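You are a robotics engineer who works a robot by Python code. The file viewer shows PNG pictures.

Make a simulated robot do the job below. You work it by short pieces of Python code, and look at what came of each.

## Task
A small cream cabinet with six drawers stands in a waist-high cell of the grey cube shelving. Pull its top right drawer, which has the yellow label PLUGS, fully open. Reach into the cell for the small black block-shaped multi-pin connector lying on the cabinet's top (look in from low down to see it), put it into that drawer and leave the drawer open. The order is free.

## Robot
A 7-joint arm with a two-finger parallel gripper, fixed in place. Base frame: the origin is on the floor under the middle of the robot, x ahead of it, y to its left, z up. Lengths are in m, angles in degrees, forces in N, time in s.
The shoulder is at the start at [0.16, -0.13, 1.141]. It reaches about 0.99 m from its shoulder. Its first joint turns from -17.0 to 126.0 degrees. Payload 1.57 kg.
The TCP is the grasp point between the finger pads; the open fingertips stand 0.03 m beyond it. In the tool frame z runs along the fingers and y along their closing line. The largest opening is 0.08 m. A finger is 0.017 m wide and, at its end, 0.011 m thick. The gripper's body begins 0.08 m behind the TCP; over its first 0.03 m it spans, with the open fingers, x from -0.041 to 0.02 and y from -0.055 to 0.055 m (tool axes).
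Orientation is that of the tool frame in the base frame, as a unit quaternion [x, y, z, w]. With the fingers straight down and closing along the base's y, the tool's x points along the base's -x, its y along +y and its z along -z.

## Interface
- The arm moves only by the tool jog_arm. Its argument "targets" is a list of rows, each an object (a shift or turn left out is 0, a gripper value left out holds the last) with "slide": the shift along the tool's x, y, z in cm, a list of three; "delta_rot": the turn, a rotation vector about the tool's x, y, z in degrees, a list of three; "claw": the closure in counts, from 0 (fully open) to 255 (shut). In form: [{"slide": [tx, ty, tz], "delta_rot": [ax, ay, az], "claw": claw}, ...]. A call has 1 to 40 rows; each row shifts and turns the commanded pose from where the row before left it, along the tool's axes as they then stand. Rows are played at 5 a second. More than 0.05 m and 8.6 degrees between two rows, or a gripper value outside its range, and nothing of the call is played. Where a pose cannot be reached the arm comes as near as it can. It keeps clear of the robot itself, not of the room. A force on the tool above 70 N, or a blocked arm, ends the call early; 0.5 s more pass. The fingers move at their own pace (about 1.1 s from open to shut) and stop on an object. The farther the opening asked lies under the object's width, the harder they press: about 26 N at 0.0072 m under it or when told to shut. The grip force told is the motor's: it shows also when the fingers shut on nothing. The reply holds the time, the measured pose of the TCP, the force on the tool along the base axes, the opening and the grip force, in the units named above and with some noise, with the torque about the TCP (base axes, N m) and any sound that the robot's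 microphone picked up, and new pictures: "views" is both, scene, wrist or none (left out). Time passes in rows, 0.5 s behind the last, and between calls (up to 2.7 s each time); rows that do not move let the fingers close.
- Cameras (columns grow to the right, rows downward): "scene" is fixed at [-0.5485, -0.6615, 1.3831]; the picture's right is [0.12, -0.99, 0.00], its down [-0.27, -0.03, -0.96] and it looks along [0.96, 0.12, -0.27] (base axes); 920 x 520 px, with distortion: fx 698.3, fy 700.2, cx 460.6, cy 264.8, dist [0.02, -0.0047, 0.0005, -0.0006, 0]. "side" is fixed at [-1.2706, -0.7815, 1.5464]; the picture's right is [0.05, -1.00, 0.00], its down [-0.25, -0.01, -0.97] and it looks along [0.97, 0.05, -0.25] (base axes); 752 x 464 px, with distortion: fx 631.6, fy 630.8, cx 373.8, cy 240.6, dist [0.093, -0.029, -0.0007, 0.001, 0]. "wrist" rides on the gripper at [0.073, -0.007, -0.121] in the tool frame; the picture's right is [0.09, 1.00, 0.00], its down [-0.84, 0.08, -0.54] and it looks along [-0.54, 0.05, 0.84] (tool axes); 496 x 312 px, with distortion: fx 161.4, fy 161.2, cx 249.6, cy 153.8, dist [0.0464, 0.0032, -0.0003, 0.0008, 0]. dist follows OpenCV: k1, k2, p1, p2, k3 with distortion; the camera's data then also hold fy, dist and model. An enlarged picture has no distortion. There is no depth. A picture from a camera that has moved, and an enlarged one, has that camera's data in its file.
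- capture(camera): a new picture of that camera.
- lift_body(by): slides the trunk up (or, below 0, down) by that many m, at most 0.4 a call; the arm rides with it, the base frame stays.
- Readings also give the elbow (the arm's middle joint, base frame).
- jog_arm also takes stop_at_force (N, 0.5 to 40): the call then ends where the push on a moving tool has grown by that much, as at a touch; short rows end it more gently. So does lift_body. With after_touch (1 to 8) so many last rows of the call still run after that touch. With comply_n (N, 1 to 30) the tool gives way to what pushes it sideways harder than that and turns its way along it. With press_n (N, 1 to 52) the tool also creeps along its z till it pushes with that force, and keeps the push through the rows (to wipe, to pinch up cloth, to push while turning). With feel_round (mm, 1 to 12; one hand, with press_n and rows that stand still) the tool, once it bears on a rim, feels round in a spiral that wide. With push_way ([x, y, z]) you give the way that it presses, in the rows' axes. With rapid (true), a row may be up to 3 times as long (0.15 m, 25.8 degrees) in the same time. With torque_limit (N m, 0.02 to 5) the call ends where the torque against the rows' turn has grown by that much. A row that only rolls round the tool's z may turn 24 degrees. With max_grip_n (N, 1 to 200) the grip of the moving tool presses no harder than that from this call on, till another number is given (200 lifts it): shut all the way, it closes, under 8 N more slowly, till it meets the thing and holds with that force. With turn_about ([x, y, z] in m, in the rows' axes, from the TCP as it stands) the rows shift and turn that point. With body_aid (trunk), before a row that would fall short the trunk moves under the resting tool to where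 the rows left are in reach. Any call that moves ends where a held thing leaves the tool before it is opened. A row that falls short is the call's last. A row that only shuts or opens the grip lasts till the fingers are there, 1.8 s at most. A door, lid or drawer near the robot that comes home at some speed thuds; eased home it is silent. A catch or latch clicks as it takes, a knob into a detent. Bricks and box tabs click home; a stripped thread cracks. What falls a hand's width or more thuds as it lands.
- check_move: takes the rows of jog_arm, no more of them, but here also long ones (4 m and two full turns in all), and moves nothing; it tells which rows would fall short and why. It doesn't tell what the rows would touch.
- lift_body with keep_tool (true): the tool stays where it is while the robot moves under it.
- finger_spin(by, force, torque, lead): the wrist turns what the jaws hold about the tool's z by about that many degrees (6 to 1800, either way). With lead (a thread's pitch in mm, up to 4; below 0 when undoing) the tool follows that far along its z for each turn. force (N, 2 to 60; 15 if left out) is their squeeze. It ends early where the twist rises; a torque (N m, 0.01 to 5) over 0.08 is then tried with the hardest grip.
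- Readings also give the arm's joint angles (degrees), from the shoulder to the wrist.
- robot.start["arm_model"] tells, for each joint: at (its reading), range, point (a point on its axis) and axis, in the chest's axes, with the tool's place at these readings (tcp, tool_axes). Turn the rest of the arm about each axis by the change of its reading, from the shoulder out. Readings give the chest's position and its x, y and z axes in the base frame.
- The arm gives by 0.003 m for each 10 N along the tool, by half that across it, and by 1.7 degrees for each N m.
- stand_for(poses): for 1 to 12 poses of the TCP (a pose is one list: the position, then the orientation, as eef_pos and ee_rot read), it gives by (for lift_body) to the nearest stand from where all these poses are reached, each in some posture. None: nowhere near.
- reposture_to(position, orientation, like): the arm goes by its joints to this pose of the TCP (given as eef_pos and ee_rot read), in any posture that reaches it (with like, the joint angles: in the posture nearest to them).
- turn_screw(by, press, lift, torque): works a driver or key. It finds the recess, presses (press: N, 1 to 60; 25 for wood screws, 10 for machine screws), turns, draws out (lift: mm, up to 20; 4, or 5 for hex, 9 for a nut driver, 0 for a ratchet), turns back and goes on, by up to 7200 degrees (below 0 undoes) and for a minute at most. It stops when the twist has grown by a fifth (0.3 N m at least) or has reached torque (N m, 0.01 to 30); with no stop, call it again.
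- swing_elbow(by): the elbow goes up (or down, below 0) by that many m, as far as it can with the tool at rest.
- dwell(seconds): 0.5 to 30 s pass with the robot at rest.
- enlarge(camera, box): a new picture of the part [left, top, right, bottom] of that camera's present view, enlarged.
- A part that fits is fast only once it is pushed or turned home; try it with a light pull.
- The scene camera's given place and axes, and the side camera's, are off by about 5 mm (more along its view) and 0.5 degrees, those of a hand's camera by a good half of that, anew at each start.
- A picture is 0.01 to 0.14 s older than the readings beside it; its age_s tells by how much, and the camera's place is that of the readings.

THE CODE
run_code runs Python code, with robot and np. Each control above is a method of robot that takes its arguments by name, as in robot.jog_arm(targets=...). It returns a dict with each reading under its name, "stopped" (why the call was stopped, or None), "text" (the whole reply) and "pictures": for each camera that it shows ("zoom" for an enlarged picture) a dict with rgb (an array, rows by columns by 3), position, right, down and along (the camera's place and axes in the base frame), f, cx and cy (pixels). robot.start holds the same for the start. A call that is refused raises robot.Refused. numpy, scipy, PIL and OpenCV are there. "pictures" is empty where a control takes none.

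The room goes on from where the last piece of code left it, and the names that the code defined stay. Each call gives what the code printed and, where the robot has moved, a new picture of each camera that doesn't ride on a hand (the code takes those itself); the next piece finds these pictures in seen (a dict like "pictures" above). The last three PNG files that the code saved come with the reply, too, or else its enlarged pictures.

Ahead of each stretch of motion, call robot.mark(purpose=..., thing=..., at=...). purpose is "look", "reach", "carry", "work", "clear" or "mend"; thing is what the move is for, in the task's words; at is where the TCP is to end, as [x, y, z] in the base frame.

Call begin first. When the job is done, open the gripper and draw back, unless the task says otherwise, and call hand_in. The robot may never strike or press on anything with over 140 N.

Request:
begin()

```text
The code runs in /workdir/runs/start0.
time: 0.0
eef_pos: [0.5125, -0.0245, 1.2922]
ee_rot: [0.0, 1.0, 0.0, 0.0]
wrist_force: [0.6, -0.8, 0.0]
moment: [0.04, 0.02, 0.0]
grip_width: 0.0801
grip_force: 0.1
joint angles: [32.3, -6.2, 44.6, 105.0, 4.4, 79.4, 11.3]
elbow: [0.1614, -0.0987, 1.5448]
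trunk travel left (down, up): [-0.716, 0.074]
chest position: [0.1594, -0.0009, 1.1412]
chest axes: [[1.0, 0.0002, -0.0003], [-0.0002, 1.0, -0.0003], [0.0003, 0.0003, 1.0]]
at 0 s; pictures: scene, side
```

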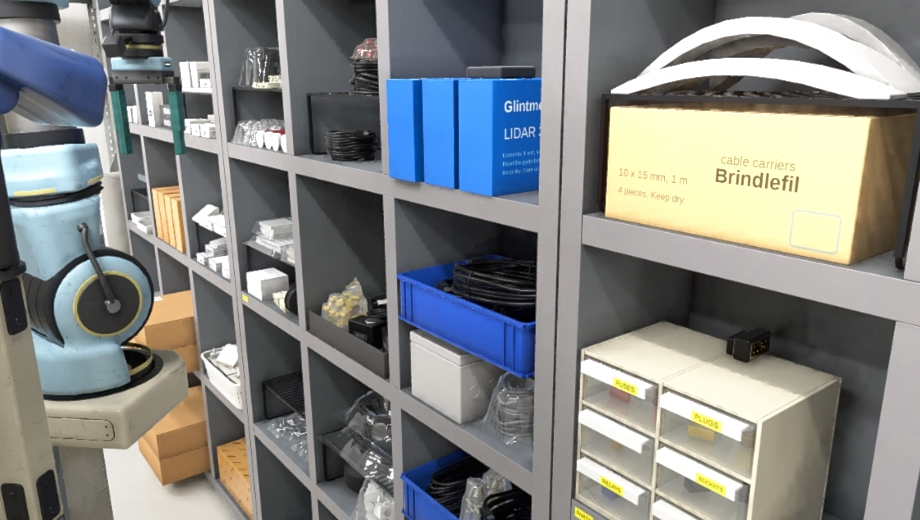

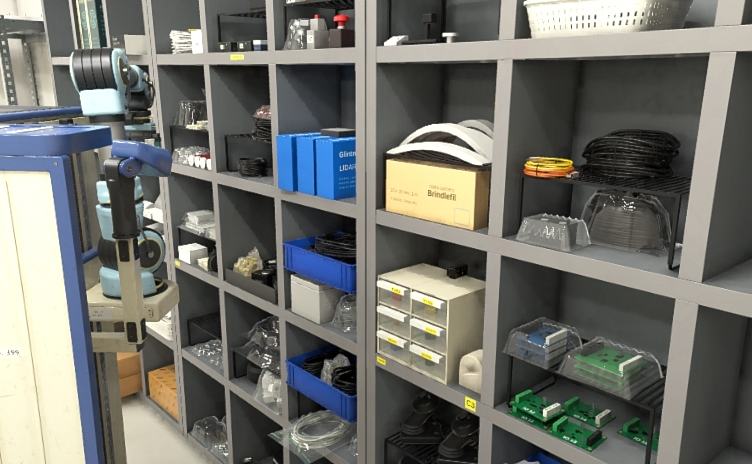

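```python
import json
from PIL import Image
print({k:v for k,v in robot.start.items() if k!='pictures'})
for k,p in robot.start['pictures'].items():
    print(k,{a:b for a,b in p.items() if a!='rgb'})
z1=robot.enlarge(camera='scene',box=[560,290,900,520])
z2=robot.enlarge(camera='side',box=[360,240,520,400])
w=robot.capture(camera='wrist')
for n,z in (('z1',z1),('z2',z2),('w',w)):
    for k,p in z['pictures'].items():
        print(k,p['rgb'].shape,{a:b for a,b in p.items() if a!='rgb'})
        Image.fromarray(p['rgb']).save(n+'.png')
```

```text
{'stopped': None, 'text': 'time: 0.0\neef_pos: [0.5125, -0.0245, 1.2922]\nee_rot: [0.0, 1.0, 0.0, 0.0]\nwrist_force: [0.6, -0.8, 0.0]\nmoment: [0.04, 0.02, 0.0]\ngrip_width: 0.0801\ngrip_force: 0.1\njoint angles: [32.3, -6.2, 44.6, 105.0, 4.4, 79.4, 11.3]\nelbow: [0.1614, -0.0987, 1.5448]\ntrunk travel left (down, up): [-0.716, 0.074]\nchest position: [0.1594, -0.0009, 1.1412]\nchest axes: [[1.0, 0.0002, -0.0003], [-0.0002, 1.0, -0.0003], [0.0003, 0.0003, 1.0]]', 'time': 0.0, 'eef_pos': [0.5125, -0.0245, 1.2922], 'ee_rot': [0.0, 1.0, 0.0, 0.0], 'wrist_force': [0.6, -0.8, 0.0], 'moment': [0.04, 0.02, 0.0], 'grip_width': 0.0801, 'grip_force': 0.1, 'joint angles': [32.3, -6.2, 44.6, 105.0, 4.4, 79.4, 11.3], 'elbow': [0.1614, -0.0987, 1.5448], 'trunk travel left (down, up)': [-0.716, 0.074], 'chest position': [0.1594, -0.0009, 1.1412], 'chest axes': [[1.0, 0.0002, -0.0003], [-0.0002, 1.0, -0.0003], [0.0003, 0.0003, 1.0]], 'arm_model': {'at': [32.33, -6.17, 44.59, 105.03, 4.4, 79.43, 11.27], 'range': [[-15.0, 124.0], [-18.0, 155.0], [-147.0, 147.0], [2.0, 147.0], [-164.0, 164.0], [-115.0, 115.0], [-172.0, 172.0]], 'point': [[-0.0003, -0.1303, -0.0996], [-0.0004, -0.1303, 0.0004], [-0.0114, -0.1234, 0.1206], [0.0009, -0.0989, 0.4039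], [0.1175, -0.0726, 0.4212], [0.3517, -0.0259, 0.3766], [0.3517, -0.0258, 0.3066]], 'axis': [[0.0003, 0.0003, -1.0], [0.5347, 0.845, 0.0004], [-0.0912, 0.0572, 0.9942], [-0.2089, 0.975, -0.0753], [0.964, 0.1924, -0.1834], [-0.1957, 0.9807, 0.0001], [0.0, 0.0001, -1.0]], 'slides': [False, False, False, False, False, False, False], 'tcp': [0.3517, -0.0258, 0.1516], 'tool_axes': [[-1.0, -0.0003, 0.0], [-0.0003, 1.0, 0.0001], [0.0, 0.0001, -1.0]]}}
scene {'position': array([-0.5485, -0.6615,  1.3831]), 'right': array([ 0.1238, -0.9923,  0.    ]), 'down': array([-0.2658, -0.0332, -0.9635]), 'along': array([ 0.9561,  0.1193, -0.2678]), 'f': 698.3, 'cx': 460.6, 'cy': 264.8, 'fy': 700.2, 'dist': array([ 0.02  , -0.0047,  0.0005, -0.0006,  0.    ]), 'model': 'radial', 'age_s': 0.087}
wrist {'position': array([ 0.441 , -0.0329,  1.4117]), 'right': array([-9.260e-02,  9.957e-01, -4.000e-04]), 'down': array([0.8371, 0.0781, 0.5414]), 'along': array([ 0.5391,  0.0498, -0.8407]), 'f': 161.4, 'cx': 249.6, 'cy': 153.8, 'fy': 161.2, 'dist': array([ 0.0464,  0.0032, -0.0003,  0.0008,  0.    ]), 'model': 'radial', 'age_s': 0.022}
side {'position': array([-1.2706, -0.7815,  1.5464]), 'right': array([ 0.0513, -0.9987,  0.    ]), 'down': array([-0.2471, -0.0127, -0.9689]), 'along': array([ 0.9676,  0.0497, -0.2475]), 'f': 631.6, 'cx': 373.8, 'cy': 240.6, 'fy': 630.8, 'dist': array([ 0.093 , -0.029 , -0.0007,  0.001 ,  0.    ]), 'model': 'radial', 'age_s': 0.116}
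zoom (518, 920, 3) {'position': array([-0.5485, -0.6615,  1.3831]), 'right': array([ 0.1238, -0.9923,  0.    ]), 'down': array([-0.2658, -0.0332, -0.9635]), 'along': array([ 0.9561,  0.1193, -0.2678]), 'f': 1579.2, 'cx': -142.8, 'cy': -56.2, 'age_s': 0.087}
zoom (459, 752, 3) {'position': array([-1.2706, -0.7815,  1.5464]), 'right': array([ 0.0513, -0.9987,  0.    ]), 'down': array([-0.2471, -0.0127, -0.9689]), 'along': array([ 0.9676,  0.0497, -0.2475]), 'f': 1819.2, 'cx': 186.4, 'cy': 1.6, 'age_s': 0.116}
wrist (312, 496, 3) {'position': array([ 0.441 , -0.0329,  1.4117]), 'right': array([-9.260e-02,  9.957e-01, -4.000e-04]), 'down': array([0.8371, 0.0781, 0.5414]), 'along': array([ 0.5391,  0.0498, -0.8407]), 'f': 161.4, 'cx': 249.6, 'cy': 153.8, 'fy': 161.2, 'dist': array([ 0.0464,  0.0032, -0.0003,  0.0008,  0.    ]), 'model': 'radial', 'age_s': 0.022}
at 0 s; pictures: z1.png, z2.png, w.png
```

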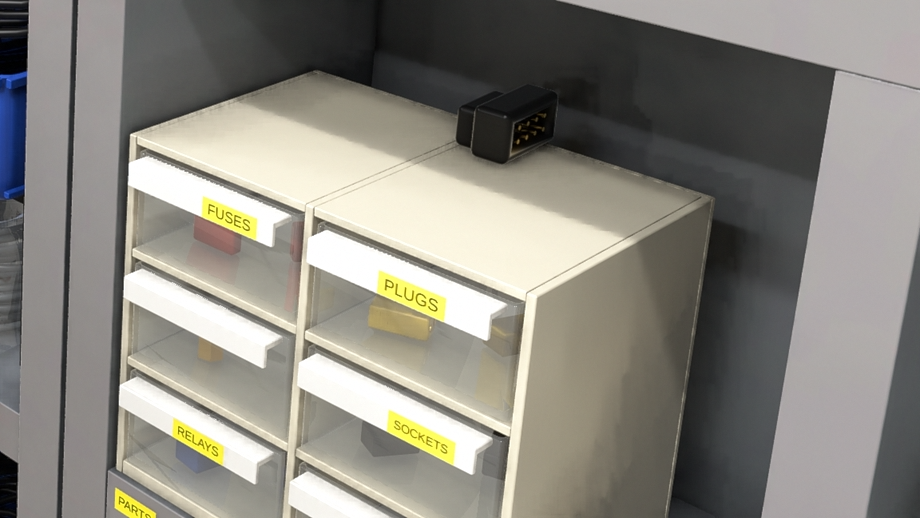

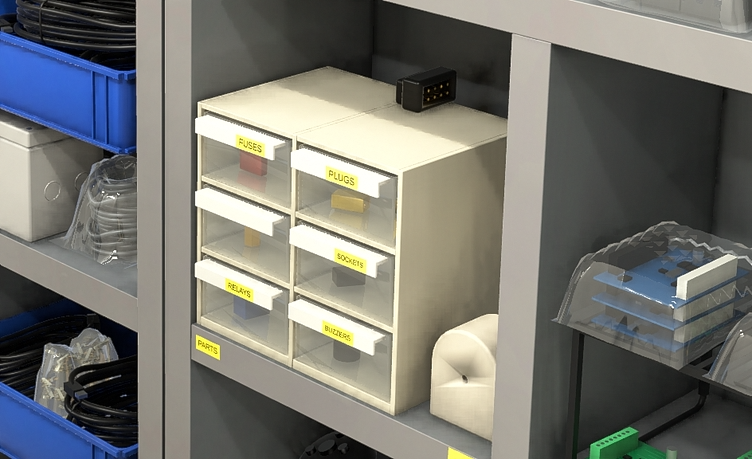

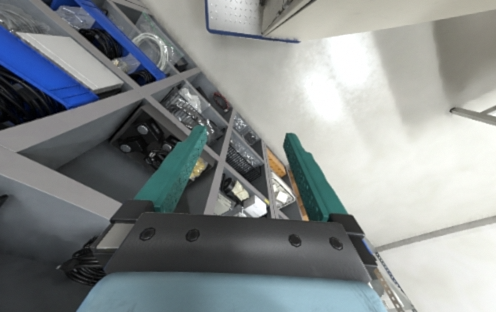

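```python
Z={}
def zoom(cam,box,name):
    z=robot.enlarge(camera=cam,box=box)['pictures']['zoom']
    Z[name]=z
    Image.fromarray(z['rgb']).save(name+'.png')
    print(name,z['rgb'].shape,z['f'],z['cx'],z['cy'])
    return z
Z['z1']=z1['pictures']['zoom'];Z['z2']=z2['pictures']['zoom']
zoom('scene',[640,365,793,452],'a1')
zoom('scene',[700,305,853,392],'a2')
zoom('side',[372,252,497,329],'a3')
```

```text
a1 (518, 920, 3) 4167.0 -1061.9 -593.5
a2 (518, 920, 3) 4167.0 -1417.6 -237.2
a3 (459, 752, 3) 3762.0 15.9 -67.8
at 0 s; pictures: a1.png, a2.png, a3.png
```

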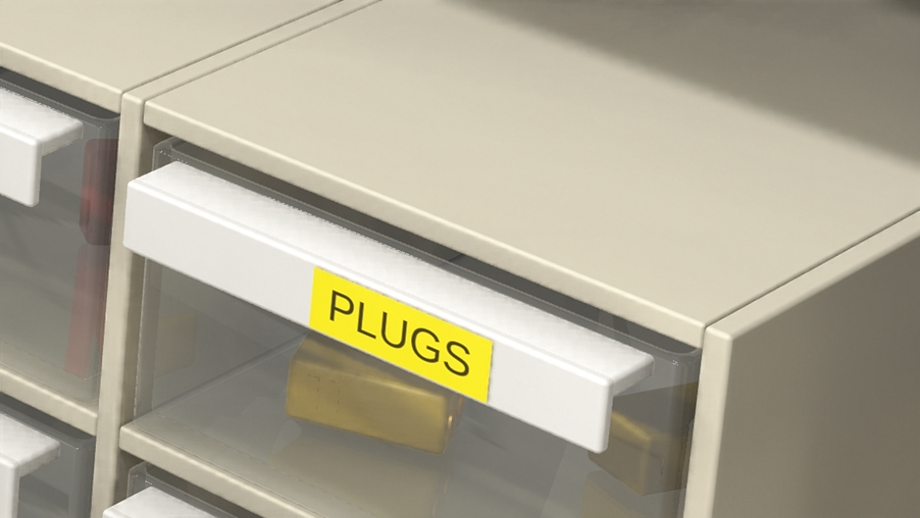

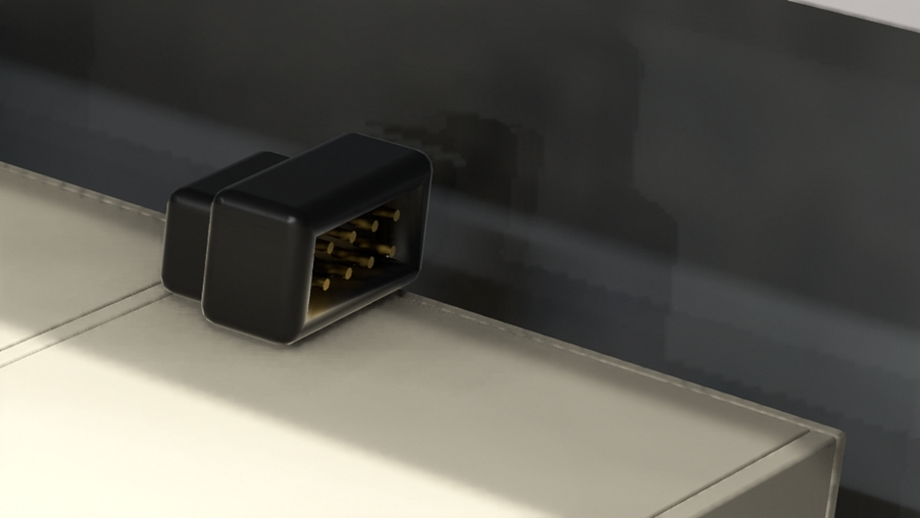

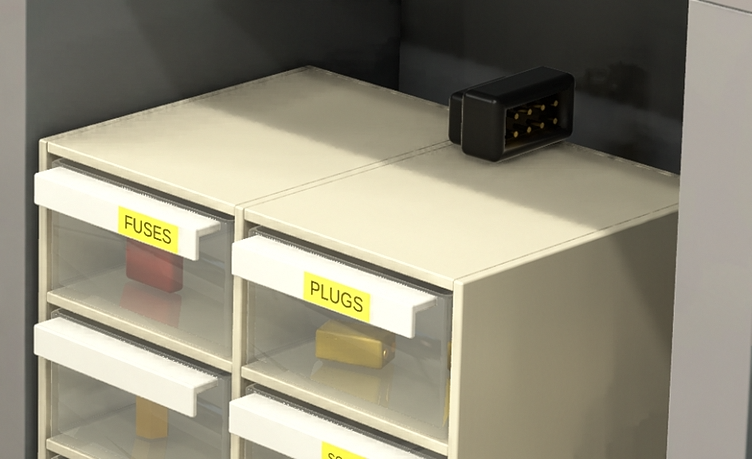

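```python
import cv2
np.set_printoptions(precision=4,suppress=True)
def ray(p,uv):
    u,v=uv
    fy=p.get('fy',p['f'])
    if 'dist' in p and p['dist'] is not None:
        K=np.array([[p['f'],0,p['cx']],[0,fy,p['cy']],[0,0,1.]])
        x,y=cv2.undistortPoints(np.array([[[u,v]]],float),K,np.array(p['dist'],float))[0,0]
    else:
        x,y=(u-p['cx'])/p['f'],(v-p['cy'])/fy
    d=np.array(p['right'])*x+np.array(p['down'])*y+np.array(p['along'])
    return np.array(p['position'],float),d/np.linalg.norm(d)
def proj(p,P):
    P=np.atleast_2d(P)-np.array(p['position'])
    c=P@np.array([p['right'],p['down'],p['along']]).T
    fy=p.get('fy',p['f'])
    K=np.array([[p['f'],0,p['cx']],[0,fy,p['cy']],[0,0,1.]])
    d=np.array(p['dist'],float) if 'dist' in p else np.zeros(5)
    return cv2.projectPoints(c,np.zeros(3),np.zeros(3),K,d)[0][:,0]
def tri(*obs):
    A=np.zeros((3,3));b=np.zeros(3);R=[ray(p,uv) for p,uv in obs]
    for o,d in R:
        M=np.eye(3)-np.outer(d,d);A+=M;b+=M@o
    X=np.linalg.solve(A,b)
    return X,[round(float(np.linalg.norm(np.cross(X-o,d))),4) for o,d in R]
def onplane(p,uv,P0,n):
    o,d=ray(p,uv);return o+d*((np.array(P0)-o)@n)/(d@n)
Z['scene']=robot.start['pictures']['scene'];Z['side']=robot.start['pictures']['side'];Z['w0']=w['pictures']['wrist']
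pts={'FL':(('z1',(131,134)),('a3',(40,140))),'FR':(('a1',(731,335)),('a3',(462,282))),'BL':(('z1',(317,70)),('a3',(310,66))),
'hTL':(('a1',(128,183)),('a3',(233,243))),'hTR':(('a1',(610,381)),('a3',(415,305))),'hBR':(('a1',(604,453)),('a3',(414,339))),
'labTL':(('a1',(315,266)),('a3',(305,272))),'labBR':(('a1',(487,404)),('a3',(369,322))),
'cB':(('a2',(292,346)),('a3',(497,162))),'cTR':(('a2',(430,155)),('a3',(573,75))),
'postTop':(('z1',(835,69)),('z2',(512,34)))}
for k,v in pts.items():
    print(k,*tri(*[(Z[n],uv) for n,uv in v]))
Image.fromarray(Z['w0']['rgb']).resize((1488,936),Image.LANCZOS).save('w.png')
Image.fromarray(Z['side']['rgb']).resize((1504,928),Image.LANCZOS).save('s.png')
Image.fromarray(Z['scene']['rgb']).resize((1840,1040),Image.LANCZOS).save('s2.png')
```

```text
FL [ 0.2399 -0.7114  1.0665] [0.0042, 0.0042]
FR [ 0.1091 -0.8811  1.0529] [0.0039, 0.0039]
BL [ 0.387  -0.8292  1.056 ] [0.0052, 0.0052]
hTL [ 0.1649 -0.7927  1.048 ] [0.0041, 0.0041]
hTR [ 0.1093 -0.8631  1.0431] [0.004, 0.004]
hBR [ 0.1083 -0.8631  1.0299] [0.0036, 0.0036]
labTL [ 0.1425 -0.8214  1.0444] [0.0038, 0.0038]
labBR [ 0.1166 -0.8458  1.0334] [0.0038, 0.0038]
cB [ 0.2545 -0.9051  1.0543] [0.0046, 0.0046]
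cTR [ 0.2985 -0.9406  1.0799] [0.0047, 0.0047]
postTop [ 0.0509 -0.9567  1.1829] [0.0036, 0.0036]
at 0 s; pictures: w.png, s.png, s2.png
```

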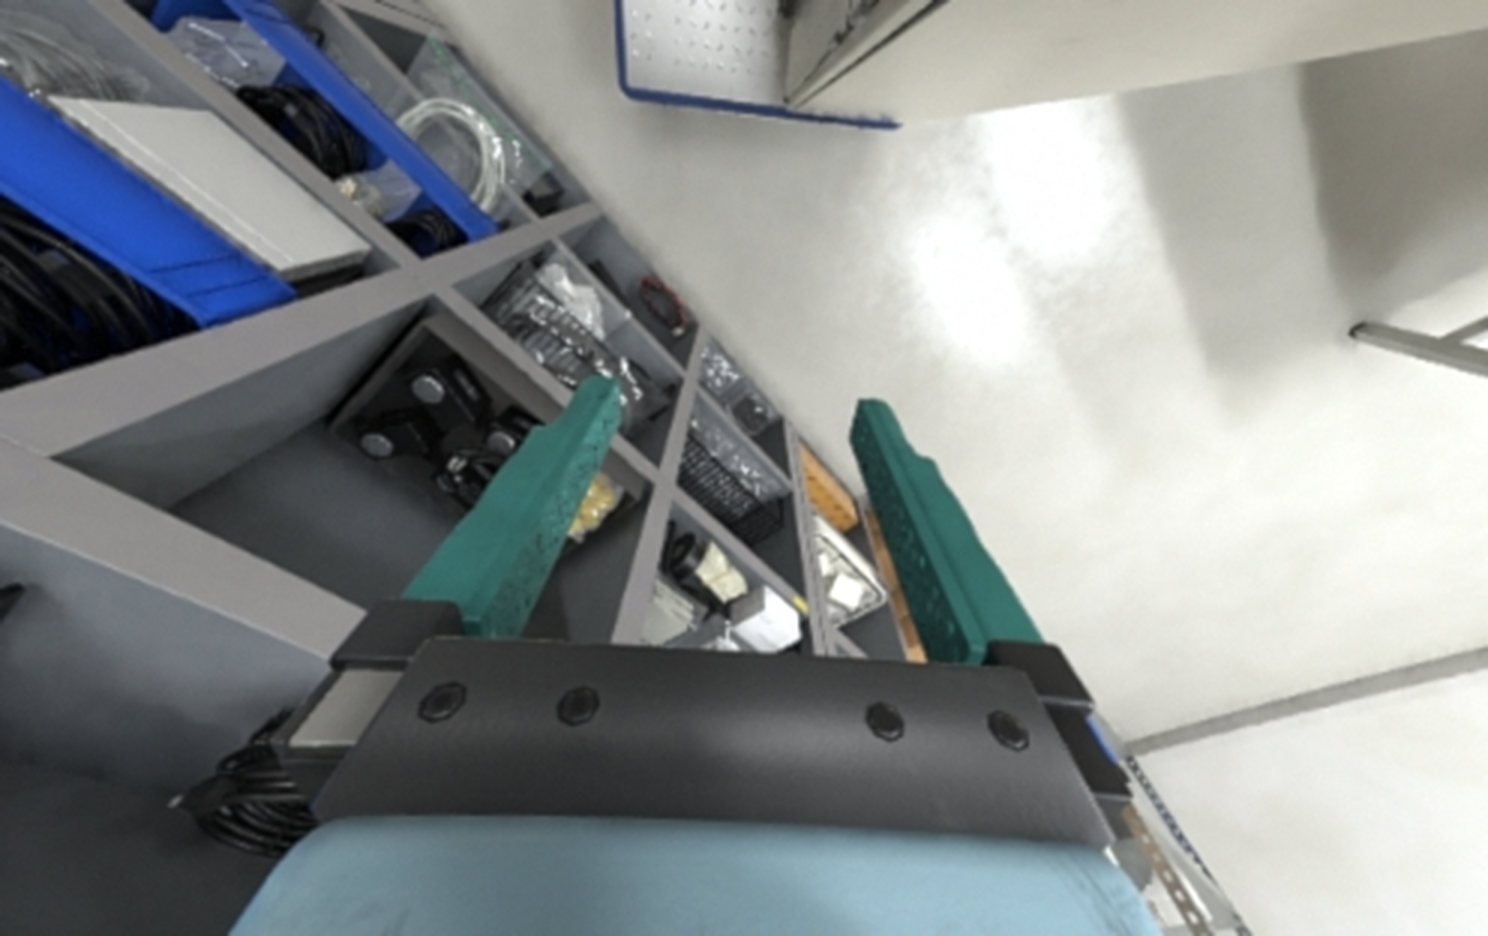

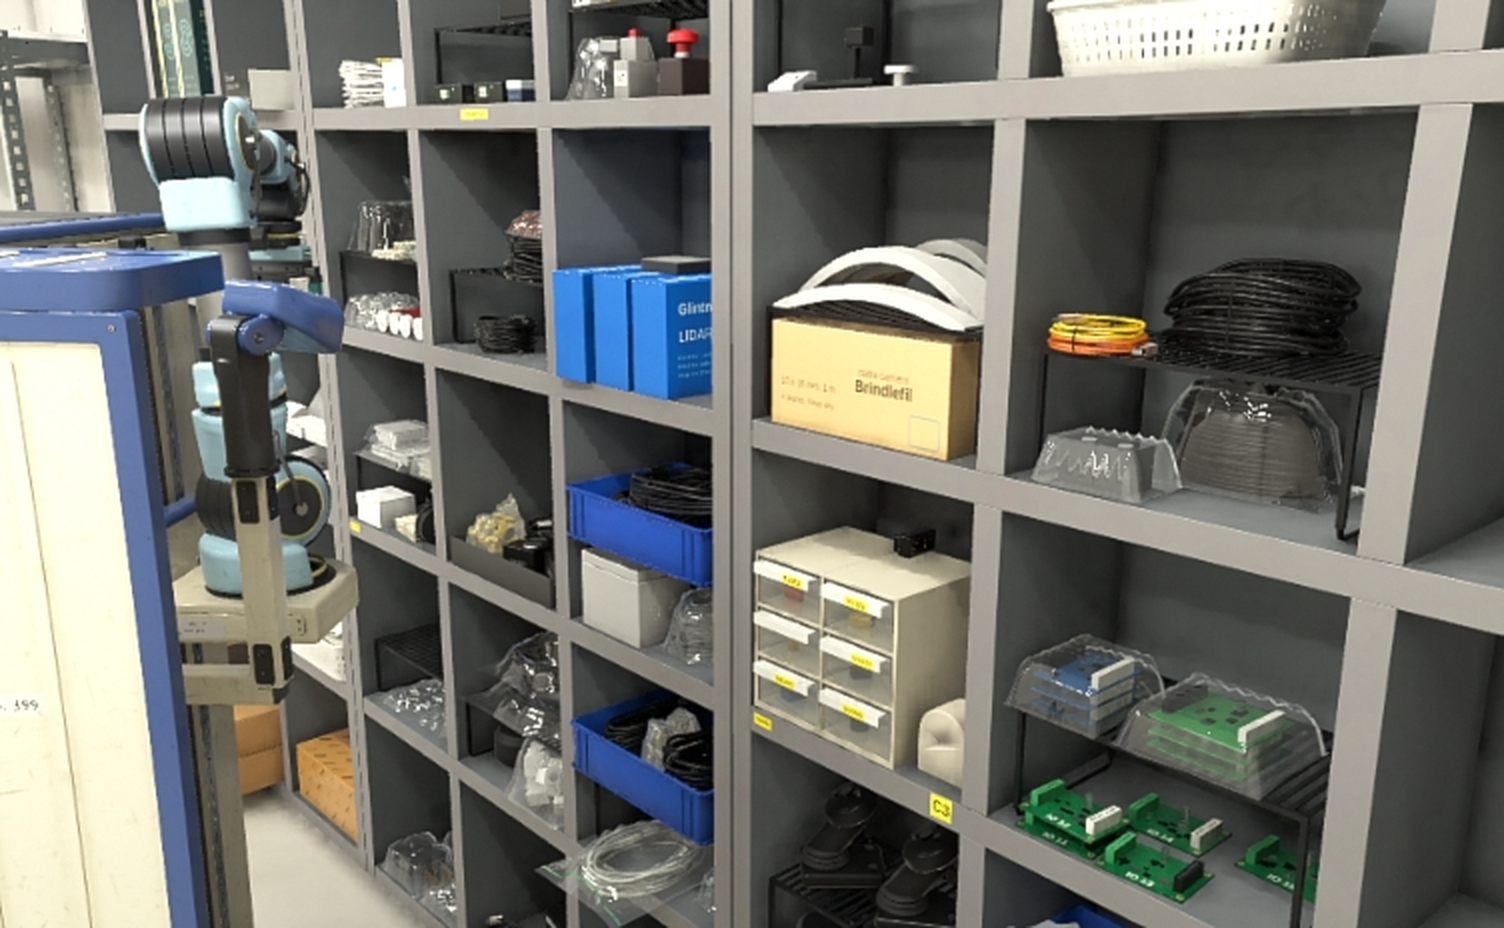

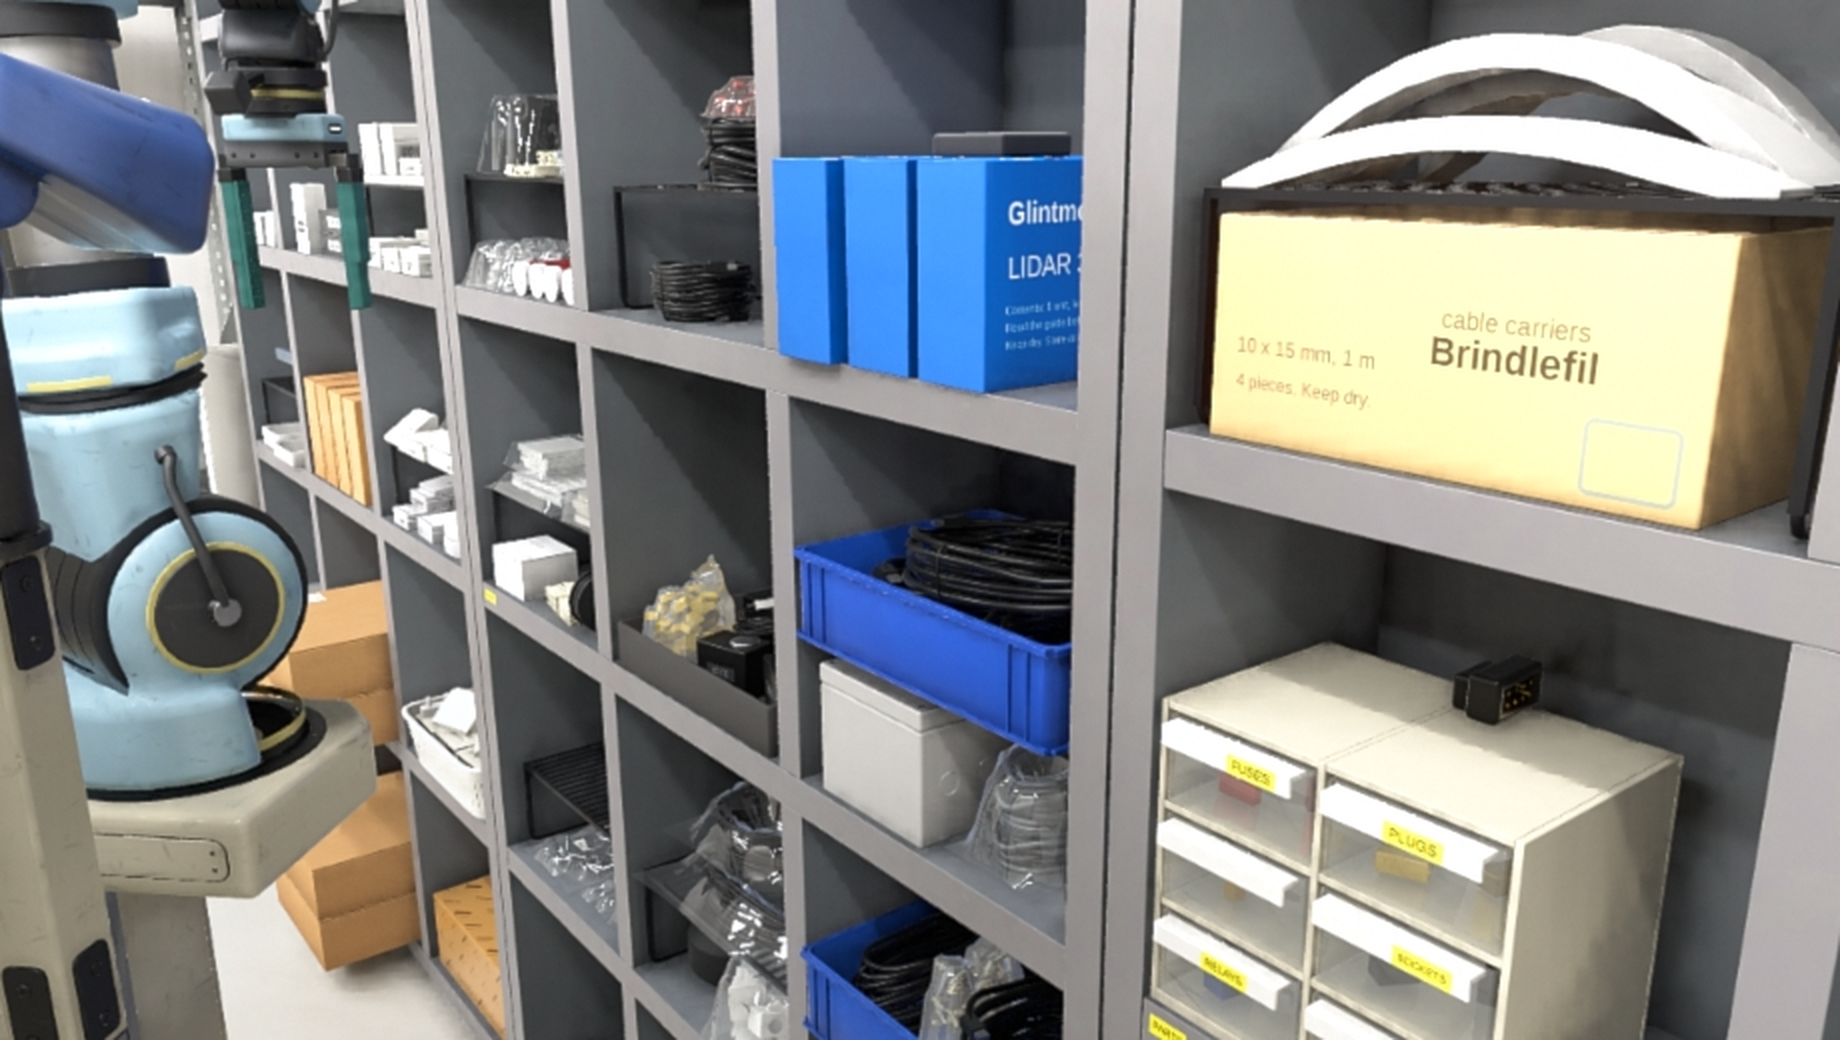

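```python
zoom('scene',[60,60,230,165],'g1')
zoom('scene',[20,0,320,170],'g2')
zoom('side',[0,30,330,380],'g3')
```

```text
g1 (518, 920, 3) 3455.2 2012.0 1007.0
g2 (518, 920, 3) 2133.6 1341.3 804.3
g3 (459, 752, 3) 833.8 517.1 275.3
at 0 s; pictures: g1.png, g2.png, g3.png
```

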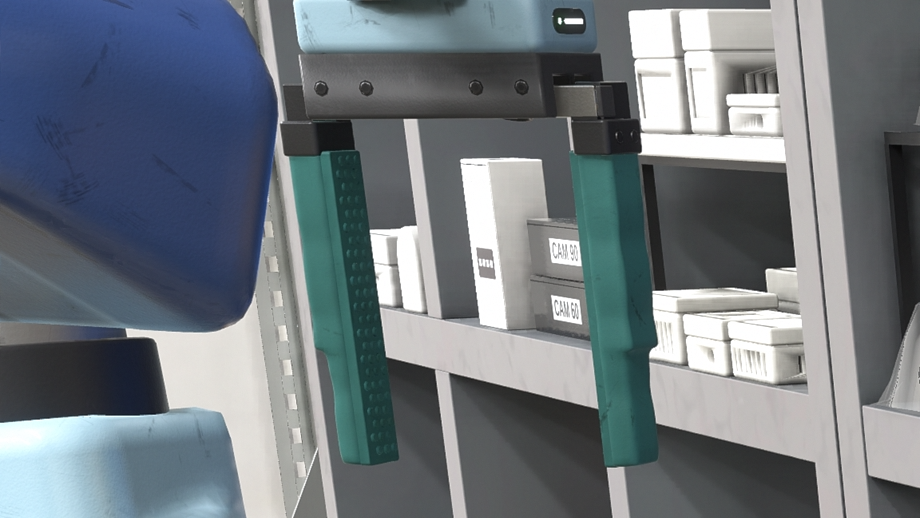

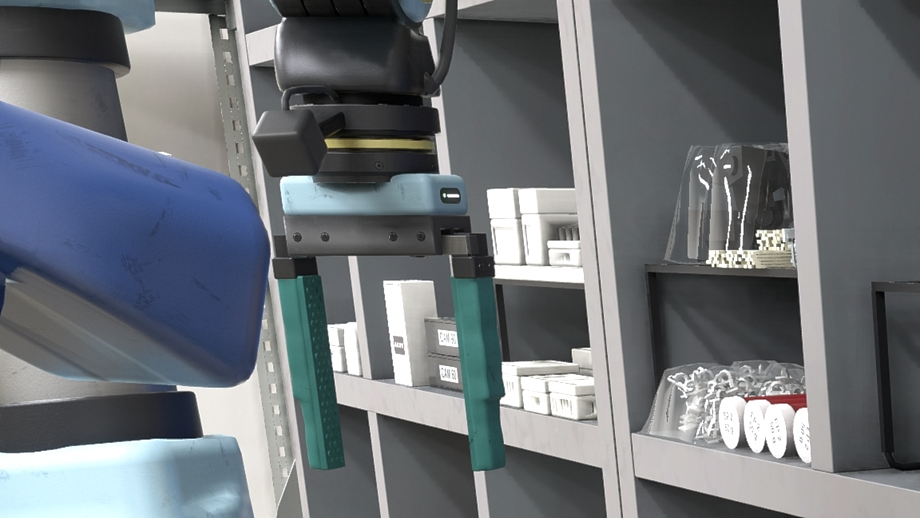

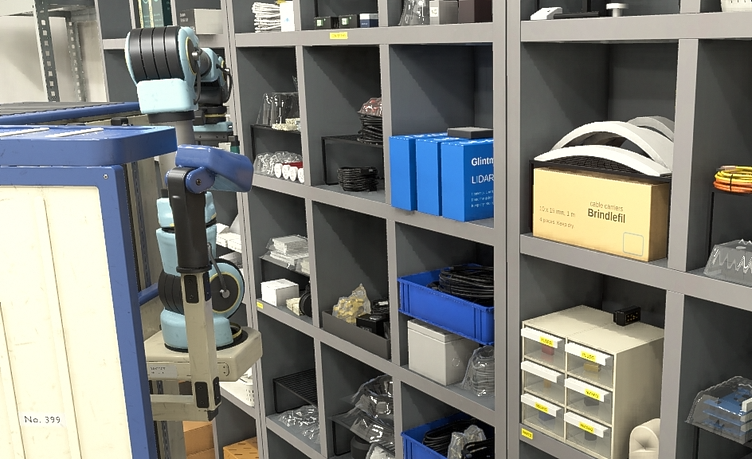

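```python
from scipy.optimize import least_squares
from scipy.spatial.transform import Rotation as Rot
def h(u,v,k): return ((u+0.5)/k-0.5,(v+0.5)/k-0.5)
grid=[]
for a,b,u,v in [('Br','3t',1166,431),('Br','3b',1165,487),('Bl','3t',1077,411),('Bl','3b',1076,464),('Al','3b',1791,642),('Al','3t',1807,561),('Cr','3b',789,394),('Cl','3b',767,389),('Dr','3b',592,346),('Dl','3b',577,342),('Dr','3t',589,312),('Er','3t',456,286),('Er','3b',458,314),('Cr','2t',801,780),('Cr','2b',802,818),('Dr','2t',614,661),('Dr','2b',616,692),('Bl','2t',1063,948),('Bl','2b',1062,995),('Br','2t',1145,997)]:
    grid.append(('scene',a,b,h(u,v,2)))
for a,b,u,v in [('Br','3t',752,420),('Br','3b',752,448),('Br','2t',753,703),('Br','2b',753,729),('Br','4t',753,94),('Br','4b',753,126),('Al','4b',996,119),('Ar','4b',1025,119),('Al','3t',977,470),('Ar','3t',1003,476),('Al','3b',975,504),('Ar','3b',1001,510),('Al','2t',961,803),('Ar','2t',986,815),('Zl','4b',1420,106),('Zr','4b',1472,103),('Zl','3t',1357,556),('Zr','3t',1405,566),('Zl','3b',1351,598),('Zr','3b',1398,610),('Cr','3b',565,400),('Dr','3b',436,367),('Cr','4b',551,128),('Dr','4b',419,129),('Er','4b',314,130),('Cr','2t',572,620),('Dr','2t',447,562)]:
    grid.append(('side',a,b,h(u,v,2)))
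for a,b,u,v in [('Cr','2t',398,266),('Cr','2b',420,259),('Cl','2t',434,292),('Cl','2b',451,284),('Cl','3b',48,457)]:
    grid.append(('w0',a,b,h(u,v,3)))
def camof(name):
    p=Z[name]
    if np.allclose(p['position'],Z['scene']['position']): return 0
    if np.allclose(p['position'],Z['side']['position']): return 1
    return 2
def corr(name,C):
    p=dict(Z[name]);c=C[camof(name)]
    A=np.array([p['right'],p['down'],p['along']]).T
    U,_,Vt=np.linalg.svd(A);A=U@Vt
    p['position']=np.array(p['position'])+A@c[:3]
    A=A@Rot.from_rotvec(c[3:]).as_matrix()
    p['right'],p['down'],p['along']=A.T
    return p
SN=['Bl','Al','Ar','Zl','Zr','Cr','Cl','Dr','Dl','Er'];S0=[-.07,.33,.36,.69,.72,-.4,-.43,-.76,-.79,-1.12]
ZN=['2b','2t','3b','3t','4b','4t'];Z0=[.8,.84,1.18,1.22,1.55,1.59]
PN=list(pts);P0=np.concatenate([tri(*[(Z[n],uv) for n,uv in pts[k]])[0] for k in PN])
tcp0=np.array(robot.start['eef_pos'])
known=[('g1',(371,464),tcp0+[-0.0085,0.04,-0.03]),('g1',(398,460),tcp0+[0.0085,0.04,-0.03]),('g1',(606,466),tcp0+[-0.0085,-0.04,-0.03])]
def unpack(x):
    C=x[:18].reshape(3,6);O=x[18:20];th=x[20]
    s=dict(zip(SN,x[21:31]));s['Br']=0;z=dict(zip(ZN,x[31:37]));P=dict(zip(PN,x[37:].reshape(-1,3)))
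    return C,O,th,s,z,P
def res(x):
    C,O,th,s,z,P=unpack(x);t=np.array([np.cos(th),np.sin(th)]);r=[]
    cams={n:corr(n,C) for n in Z}
    for c,a,b,uv in grid:
        r+=list((proj(cams[c],np.r_[O+t*s[a],z[b]])[0]-uv)/0.8)
    for k in PN:
        for n,uv in pts[k]: r+=list((proj(cams[n],P[k])[0]-uv)/2.5)
    for n,uv,X in known: r+=list((proj(cams[n],X)[0]-uv)/5)
    r+=[(P['FL'][2]-P['FR'][2])/.0005,(P['FL'][2]-P['BL'][2])/.0005,(P['hTL'][2]-P['hTR'][2])/.0005]
    r+=list((C/np.array([[.004,.004,.007,.007,.007,.007]]*2+[[.003,.003,.003,.004,.004,.004]])).ravel())
    return np.array(r)
x0=np.r_[np.zeros(18),0.24,-0.70,np.radians(-128),S0,Z0,P0]
sol=least_squares(res,x0,loss='soft_l1')
C,O,th,s,z,P=unpack(sol.x)
cov=np.linalg.inv(sol.jac.T@sol.jac);sd=np.sqrt(np.diag(cov))
print(C,O,sd[18:21],np.degrees(th),{k:round(v,4) for k,v in s.items()},{k:round(v,4) for k,v in z.items()},sep='\n')
t=np.array([np.cos(th),np.sin(th),0]);n=np.array([-t[1],t[0],0]);O3=np.r_[O,0]
print(t,n)
for k in PN: print(k,P[k],np.array([(P[k]-O3)@t,(P[k]-O3)@n,P[k][2]]))
print(np.round(sol.fun,1))
```

```text
[[ 0.0018 -0.0013 -0.0045  0.0043 -0.007   0.0035]
 [-0.0027 -0.0027  0.0017 -0.0059 -0.0014 -0.0017]
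 [ 0.0017  0.0005 -0.002  -0.0013  0.0029  0.0019]]
[ 0.2895 -0.7022]
[0.004  0.0025 0.0033]
-134.96124893001314
{'Bl': np.float64(-0.0781), 'Al': np.float64(0.351), 'Ar': np.float64(0.3859), 'Zl': np.float64(0.7392), 'Zr': np.float64(0.775), 'Cr': np.float64(-0.4254), 'Cl': np.float64(-0.4631), 'Dr': np.float64(-0.8129), 'Dl': np.float64(-0.8506), 'Er': np.float64(-1.2059), 'Br': 0}
{'2b': np.float64(0.7947), '2t': np.float64(0.8325), '3b': np.float64(1.1851), '3t': np.float64(1.2207), '4b': np.float64(1.5754), '4t': np.float64(1.6105)}
[-0.7066 -0.7076  0.    ] [ 0.7076 -0.7066  0.    ]
FL [ 0.2887 -0.7072  1.0475] [0.0041 0.0029 1.0475]
FR [ 0.1184 -0.8794  1.0475] [0.2463 0.0041 1.0475]
BL [ 0.4084 -0.8266  1.0474] [0.0041 0.172  1.0474]
hTL [ 0.1879 -0.7909  1.037 ] [ 0.1345 -0.0093  1.037 ]
hTR [ 0.1198 -0.8613  1.037 ] [ 0.2325 -0.0078  1.037 ]
hBR [ 0.1201 -0.8616  1.0231] [ 0.2325 -0.0073  1.0231]
labTL [ 0.1592 -0.8198  1.036 ] [ 0.1753 -0.0092  1.036 ]
labBR [ 0.1301 -0.8443  1.0259] [ 0.2132 -0.0124  1.0259]
cB [ 0.2661 -0.9031  1.0485] [0.1587 0.1253 1.0485]
cTR [ 0.3055 -0.9378  1.0762] [0.1554 0.1778 1.0762]
postTop [ 0.0452 -0.9519  1.1836] [0.3493 0.0035 1.1836]
[ 0.6 -0.7 -0.3  0.3 -0.1  0.3 -0.3  1.   1.2 -0.1 -0.2 -1.   0.5  0.7
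 -0.4  0.2 -0.   0.2 -0.1  0.4  0.4  0.1 -0.2 -0.7  0.2 -0.4  0.2 -0.1
  0.3 -0.  -0.5  0.2 -0.4  0.6  0.7 -1.3  0.7 -1.6 -0.7 -0.4  0.5  0.1
  0.4 -0.2 -0.5  1.  -0.5  1.1  0.4  0.   0.4 -0.3 -0.8  0.5 -0.4 -0.1
 -0.7  0.6 -0.   0.7 -0.4 -0.4  0.1  0.1 -0.   0.5  0.   0.5  0.  -0.6
  1.1 -0.1 -0.3  0.5 -1.   0.8  0.2 -0.2 -0.2 -0.5 -1.2 -0.2 -0.4  0.2
  0.6  0.4 -0.1  0.6  0.3  0.3 -0.6 -0.3  0.4  0.   1.4 -0.6  0.4 -0.3
  0.1  0.3  0.2  0.4 -0.5  0.2 -0.1  0.1  0.1 -0.1 -0.1  0.1  0.2 -0.1
  0.2  0.2 -0.1 -0.3 -0.1 -0.   0.1  0.1  0.1 -0.  -0.1 -0.  -0.1  0.2
  0.2 -0.4 -0.1  0.2  0.3 -0.5 -0.1  0.1  0.1 -0.2 -0.   0.   0.  -0.1
 -0.   0.2  0.1 -0.4 -0.   0.1  0.  -0.2 -0.1 -0.1  0.5 -0.5 -1.  -0.1
 -0.   0.   0.   0.5 -0.3 -0.6  0.6 -1.   0.5 -0.7 -0.7  0.2 -0.8 -0.2
 -0.2  0.6  0.2 -0.7 -0.3  0.7  0.5]
at 0 s; pictures: none, as the robot has not moved
```

```python
ez=np.array([0,0,1.])
def S(P): P=np.array(P);return np.array([(P-O3)@t,(P-O3)@n,P[2]])
def W(s_,d_,z_): return O3+t*s_+n*d_+ez*z_
cam=lambda nme: corr(nme,C)
ztop=1.0475
for nm,c_,uv in [('FR','a1',(731,335)),('BR','a2',(845,432)),('BR','z1',(714,197)),('BL','z1',(317,70)),('FL','z1',(131,134)),('mid l','a1',(121,94)),('mid r','a1',(144,102)),('right in','a1',(705,327)),
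  ('con near bottom','a2',(294,347)),('con left bottom','a2',(201,318)),('con far bottom','a2',(420,280)),('small left bottom','a2',(160,287)),
  ('con near bottom','a3',(498,163)),('con left bottom','a3',(461,152)),('con far bottom','a3',(573,137))]:
    print(nm,c_,S(onplane(cam(c_),uv,[0,0,ztop],ez)))
zoom('side',[425,250,490,290],'b1')
zoom('scene',[715,320,785,370],'b2')
zoom('side',[372,300,497,400],'b3')
```

```text
FR a1 [0.2463 0.0042 1.0475]
BR a2 [0.2459 0.1725 1.0475]
BR z1 [0.2455 0.1727 1.0475]
BL z1 [0.0034 0.1724 1.0475]
FL z1 [0.004  0.0032 1.0475]
mid l a1 [0.1229 0.0029 1.0475]
mid r a1 [0.1278 0.0034 1.0475]
right in a1 [0.2421 0.0034 1.0475]
con near bottom a2 [0.158  0.1274 1.0475]
con left bottom a2 [0.138  0.1262 1.0475]
con far bottom a2 [0.155  0.1806 1.0475]
small left bottom a2 [0.1234 0.1345 1.0475]
con near bottom a3 [0.1581 0.1266 1.0475]
con left bottom a3 [0.1375 0.1263 1.0475]
con far bottom a3 [0.156  0.1786 1.0475]
b1 (459, 752, 3) 7242.9 -581.3 -107.6
b2 (518, 920, 3) 7249.6 -2535.9 -568.4
b3 (459, 752, 3) 2909.2 97.7 -272.7
at 0 s; pictures: b1.png, b2.png, b3.png
```

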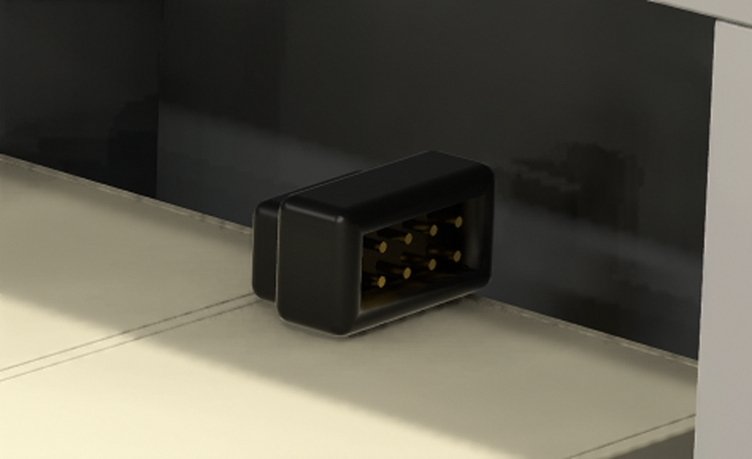

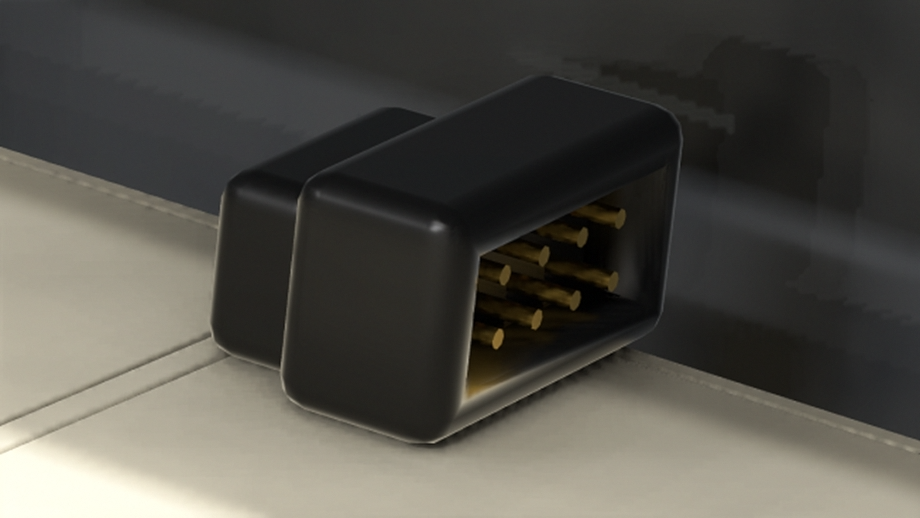

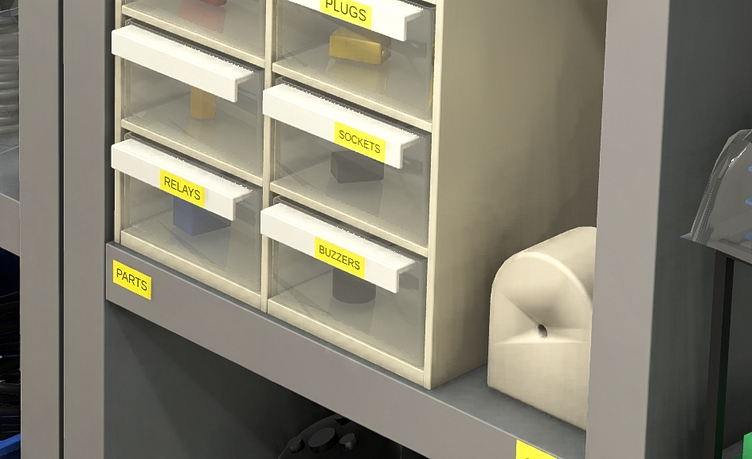

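```python
AM=robot.start['arm_model']
def fk(q,chest=None):
    chest=np.array(robot.start['chest position']) if chest is None else np.array(chest)
    R=np.eye(3);p=np.zeros(3);J=[];Rs=[]
    for i in range(7):
        a=np.array(AM['axis'][i]);a/=np.linalg.norm(a);c=np.array(AM['point'][i])
        J.append(R@c+p+chest)
        Ri=Rot.from_rotvec(a*np.radians(q[i]-AM['at'][i])).as_matrix()
        p=p+R@(c-Ri@c);R=R@Ri;Rs.append((R.copy(),p+chest))
    return R@np.array(AM['tcp'])+p+chest,R@np.array(AM['tool_axes']).T,np.array(J),Rs
print(fk(robot.start['joint angles'])[:3])
# handle: right end profile, points assumed in plane s=const
c1=cam('a1')
for s_ in (0.232,0.234,0.236):
    print(s_,[S(onplane(c1,uv,W(s_,0,0),t))[1:] for uv in [(654,357),(611,381),(604,453),(612,395)]])
for s_ in (0.134,0.136,0.138):
    print(s_,[S(onplane(c1,uv,W(s_,0,0),t))[1:] for uv in [(176,161),(127,183),(123,247)]])
print('drawer front', [S(onplane(c1,uv,W(0,0.004,0),n)) for uv in [(154,146),(690,362),(120,427),(143,122)]])
print('label',[S(onplane(c1,uv,W(0,-0.010,0),n)) for uv in [(315,266),(493,339),(487,404),(310,329)]])
g=cam('g2');R0=Rot.from_quat(robot.start['ee_rot']).as_matrix()
def overlay(p,segs,name,k=1):
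    im=cv2.resize(p['rgb'],None,fx=k,fy=k,interpolation=cv2.INTER_CUBIC).copy()
    for a,b,col in segs:
        uv=(proj(p,np.linspace(a,b,8))+0.5)*k-0.5
        cv2.polylines(im,[np.round(uv*16).astype(np.int32)],False,col,1,cv2.LINE_AA,4)
    Image.fromarray(im).save(name)
def boxsegs(f,lo,hi,col=(255,0,0)):
    import itertools
    out=[]
    for c in itertools.product((0,1),repeat=3):
        for i in range(3):
            if c[i]==0:
                c2=list(c);c2[i]=1
                out.append((f(np.where(c,hi,lo)),f(np.where(c2,hi,lo)),col))
    return out
T0=lambda v: tcp0+R0@v
camR=np.array([R0.T@Z['w0'][k] for k in('right','down','along')]).T;camP=R0.T@(Z['w0']['position']-tcp0)
print(camP,camR)
segs=boxsegs(T0,[-.041,-.055,-.11],[.02,.055,-.08])+boxsegs(T0,[-.0085,.04,-.07],[.0085,.051,.03],(255,255,0))+boxsegs(T0,[-.0085,-.051,-.07],[.0085,-.04,.03],(255,255,0))+boxsegs(lambda v:T0(camP+camR@v),[-.0125,-.0125,-.025],[.0125,.0125,0],(0,255,0))
overlay(g,segs,'o.png',2)
```

```text
(array([ 0.5112, -0.0263,  1.2931]), array([[-1.    , -0.0005,  0.0015],
       [-0.0005,  1.    ,  0.    ],
       [-0.0015,  0.    , -1.    ]]), array([[ 0.1591, -0.1312,  1.0416],
       [ 0.159 , -0.1312,  1.1416],
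       [ 0.1479, -0.1243,  1.2618],
       [ 0.1601, -0.0997,  1.5451],
       [ 0.2767, -0.0733,  1.5625],
       [ 0.5109, -0.0264,  1.5181],
       [ 0.511 , -0.0263,  1.4481]]))
0.232 [array([0.0067, 1.0365]), array([-0.0066,  1.0364]), array([-0.0062,  1.0226]), array([-0.0057,  1.0335])]
0.234 [array([0.003 , 1.0386]), array([-0.0102,  1.0385]), array([-0.0099,  1.0248]), array([-0.0094,  1.0356])]
0.236 [array([-0.0008,  1.0407]), array([-0.0139,  1.0406]), array([-0.0136,  1.0269]), array([-0.0131,  1.0377])]
0.134 [array([0.0061, 1.0368]), array([-0.0088,  1.0367]), array([-0.0085,  1.0233])]
0.136 [array([0.0032, 1.0384]), array([-0.0116,  1.0383]), array([-0.0114,  1.025 ])]
0.138 [array([0.0003, 1.04  ]), array([-0.0145,  1.0399]), array([-0.0142,  1.0267])]
drawer front [array([0.1303, 0.004 , 1.0391]), array([0.2399, 0.004 , 1.0398]), array([0.1276, 0.004 , 0.9784]), array([0.1275, 0.004 , 1.0431])]
label [array([ 0.1759, -0.01  ,  1.0366]), array([ 0.2117, -0.01  ,  1.037 ]), array([ 0.2118, -0.01  ,  1.0245]), array([ 0.176 , -0.01  ,  1.0241])]
[ 0.0715 -0.0084 -0.1195] [[ 0.0926 -0.8371 -0.5391]
 [ 0.9957  0.0781  0.0498]
 [ 0.0004 -0.5414  0.8407]]
at 0 s; pictures: o.png
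```

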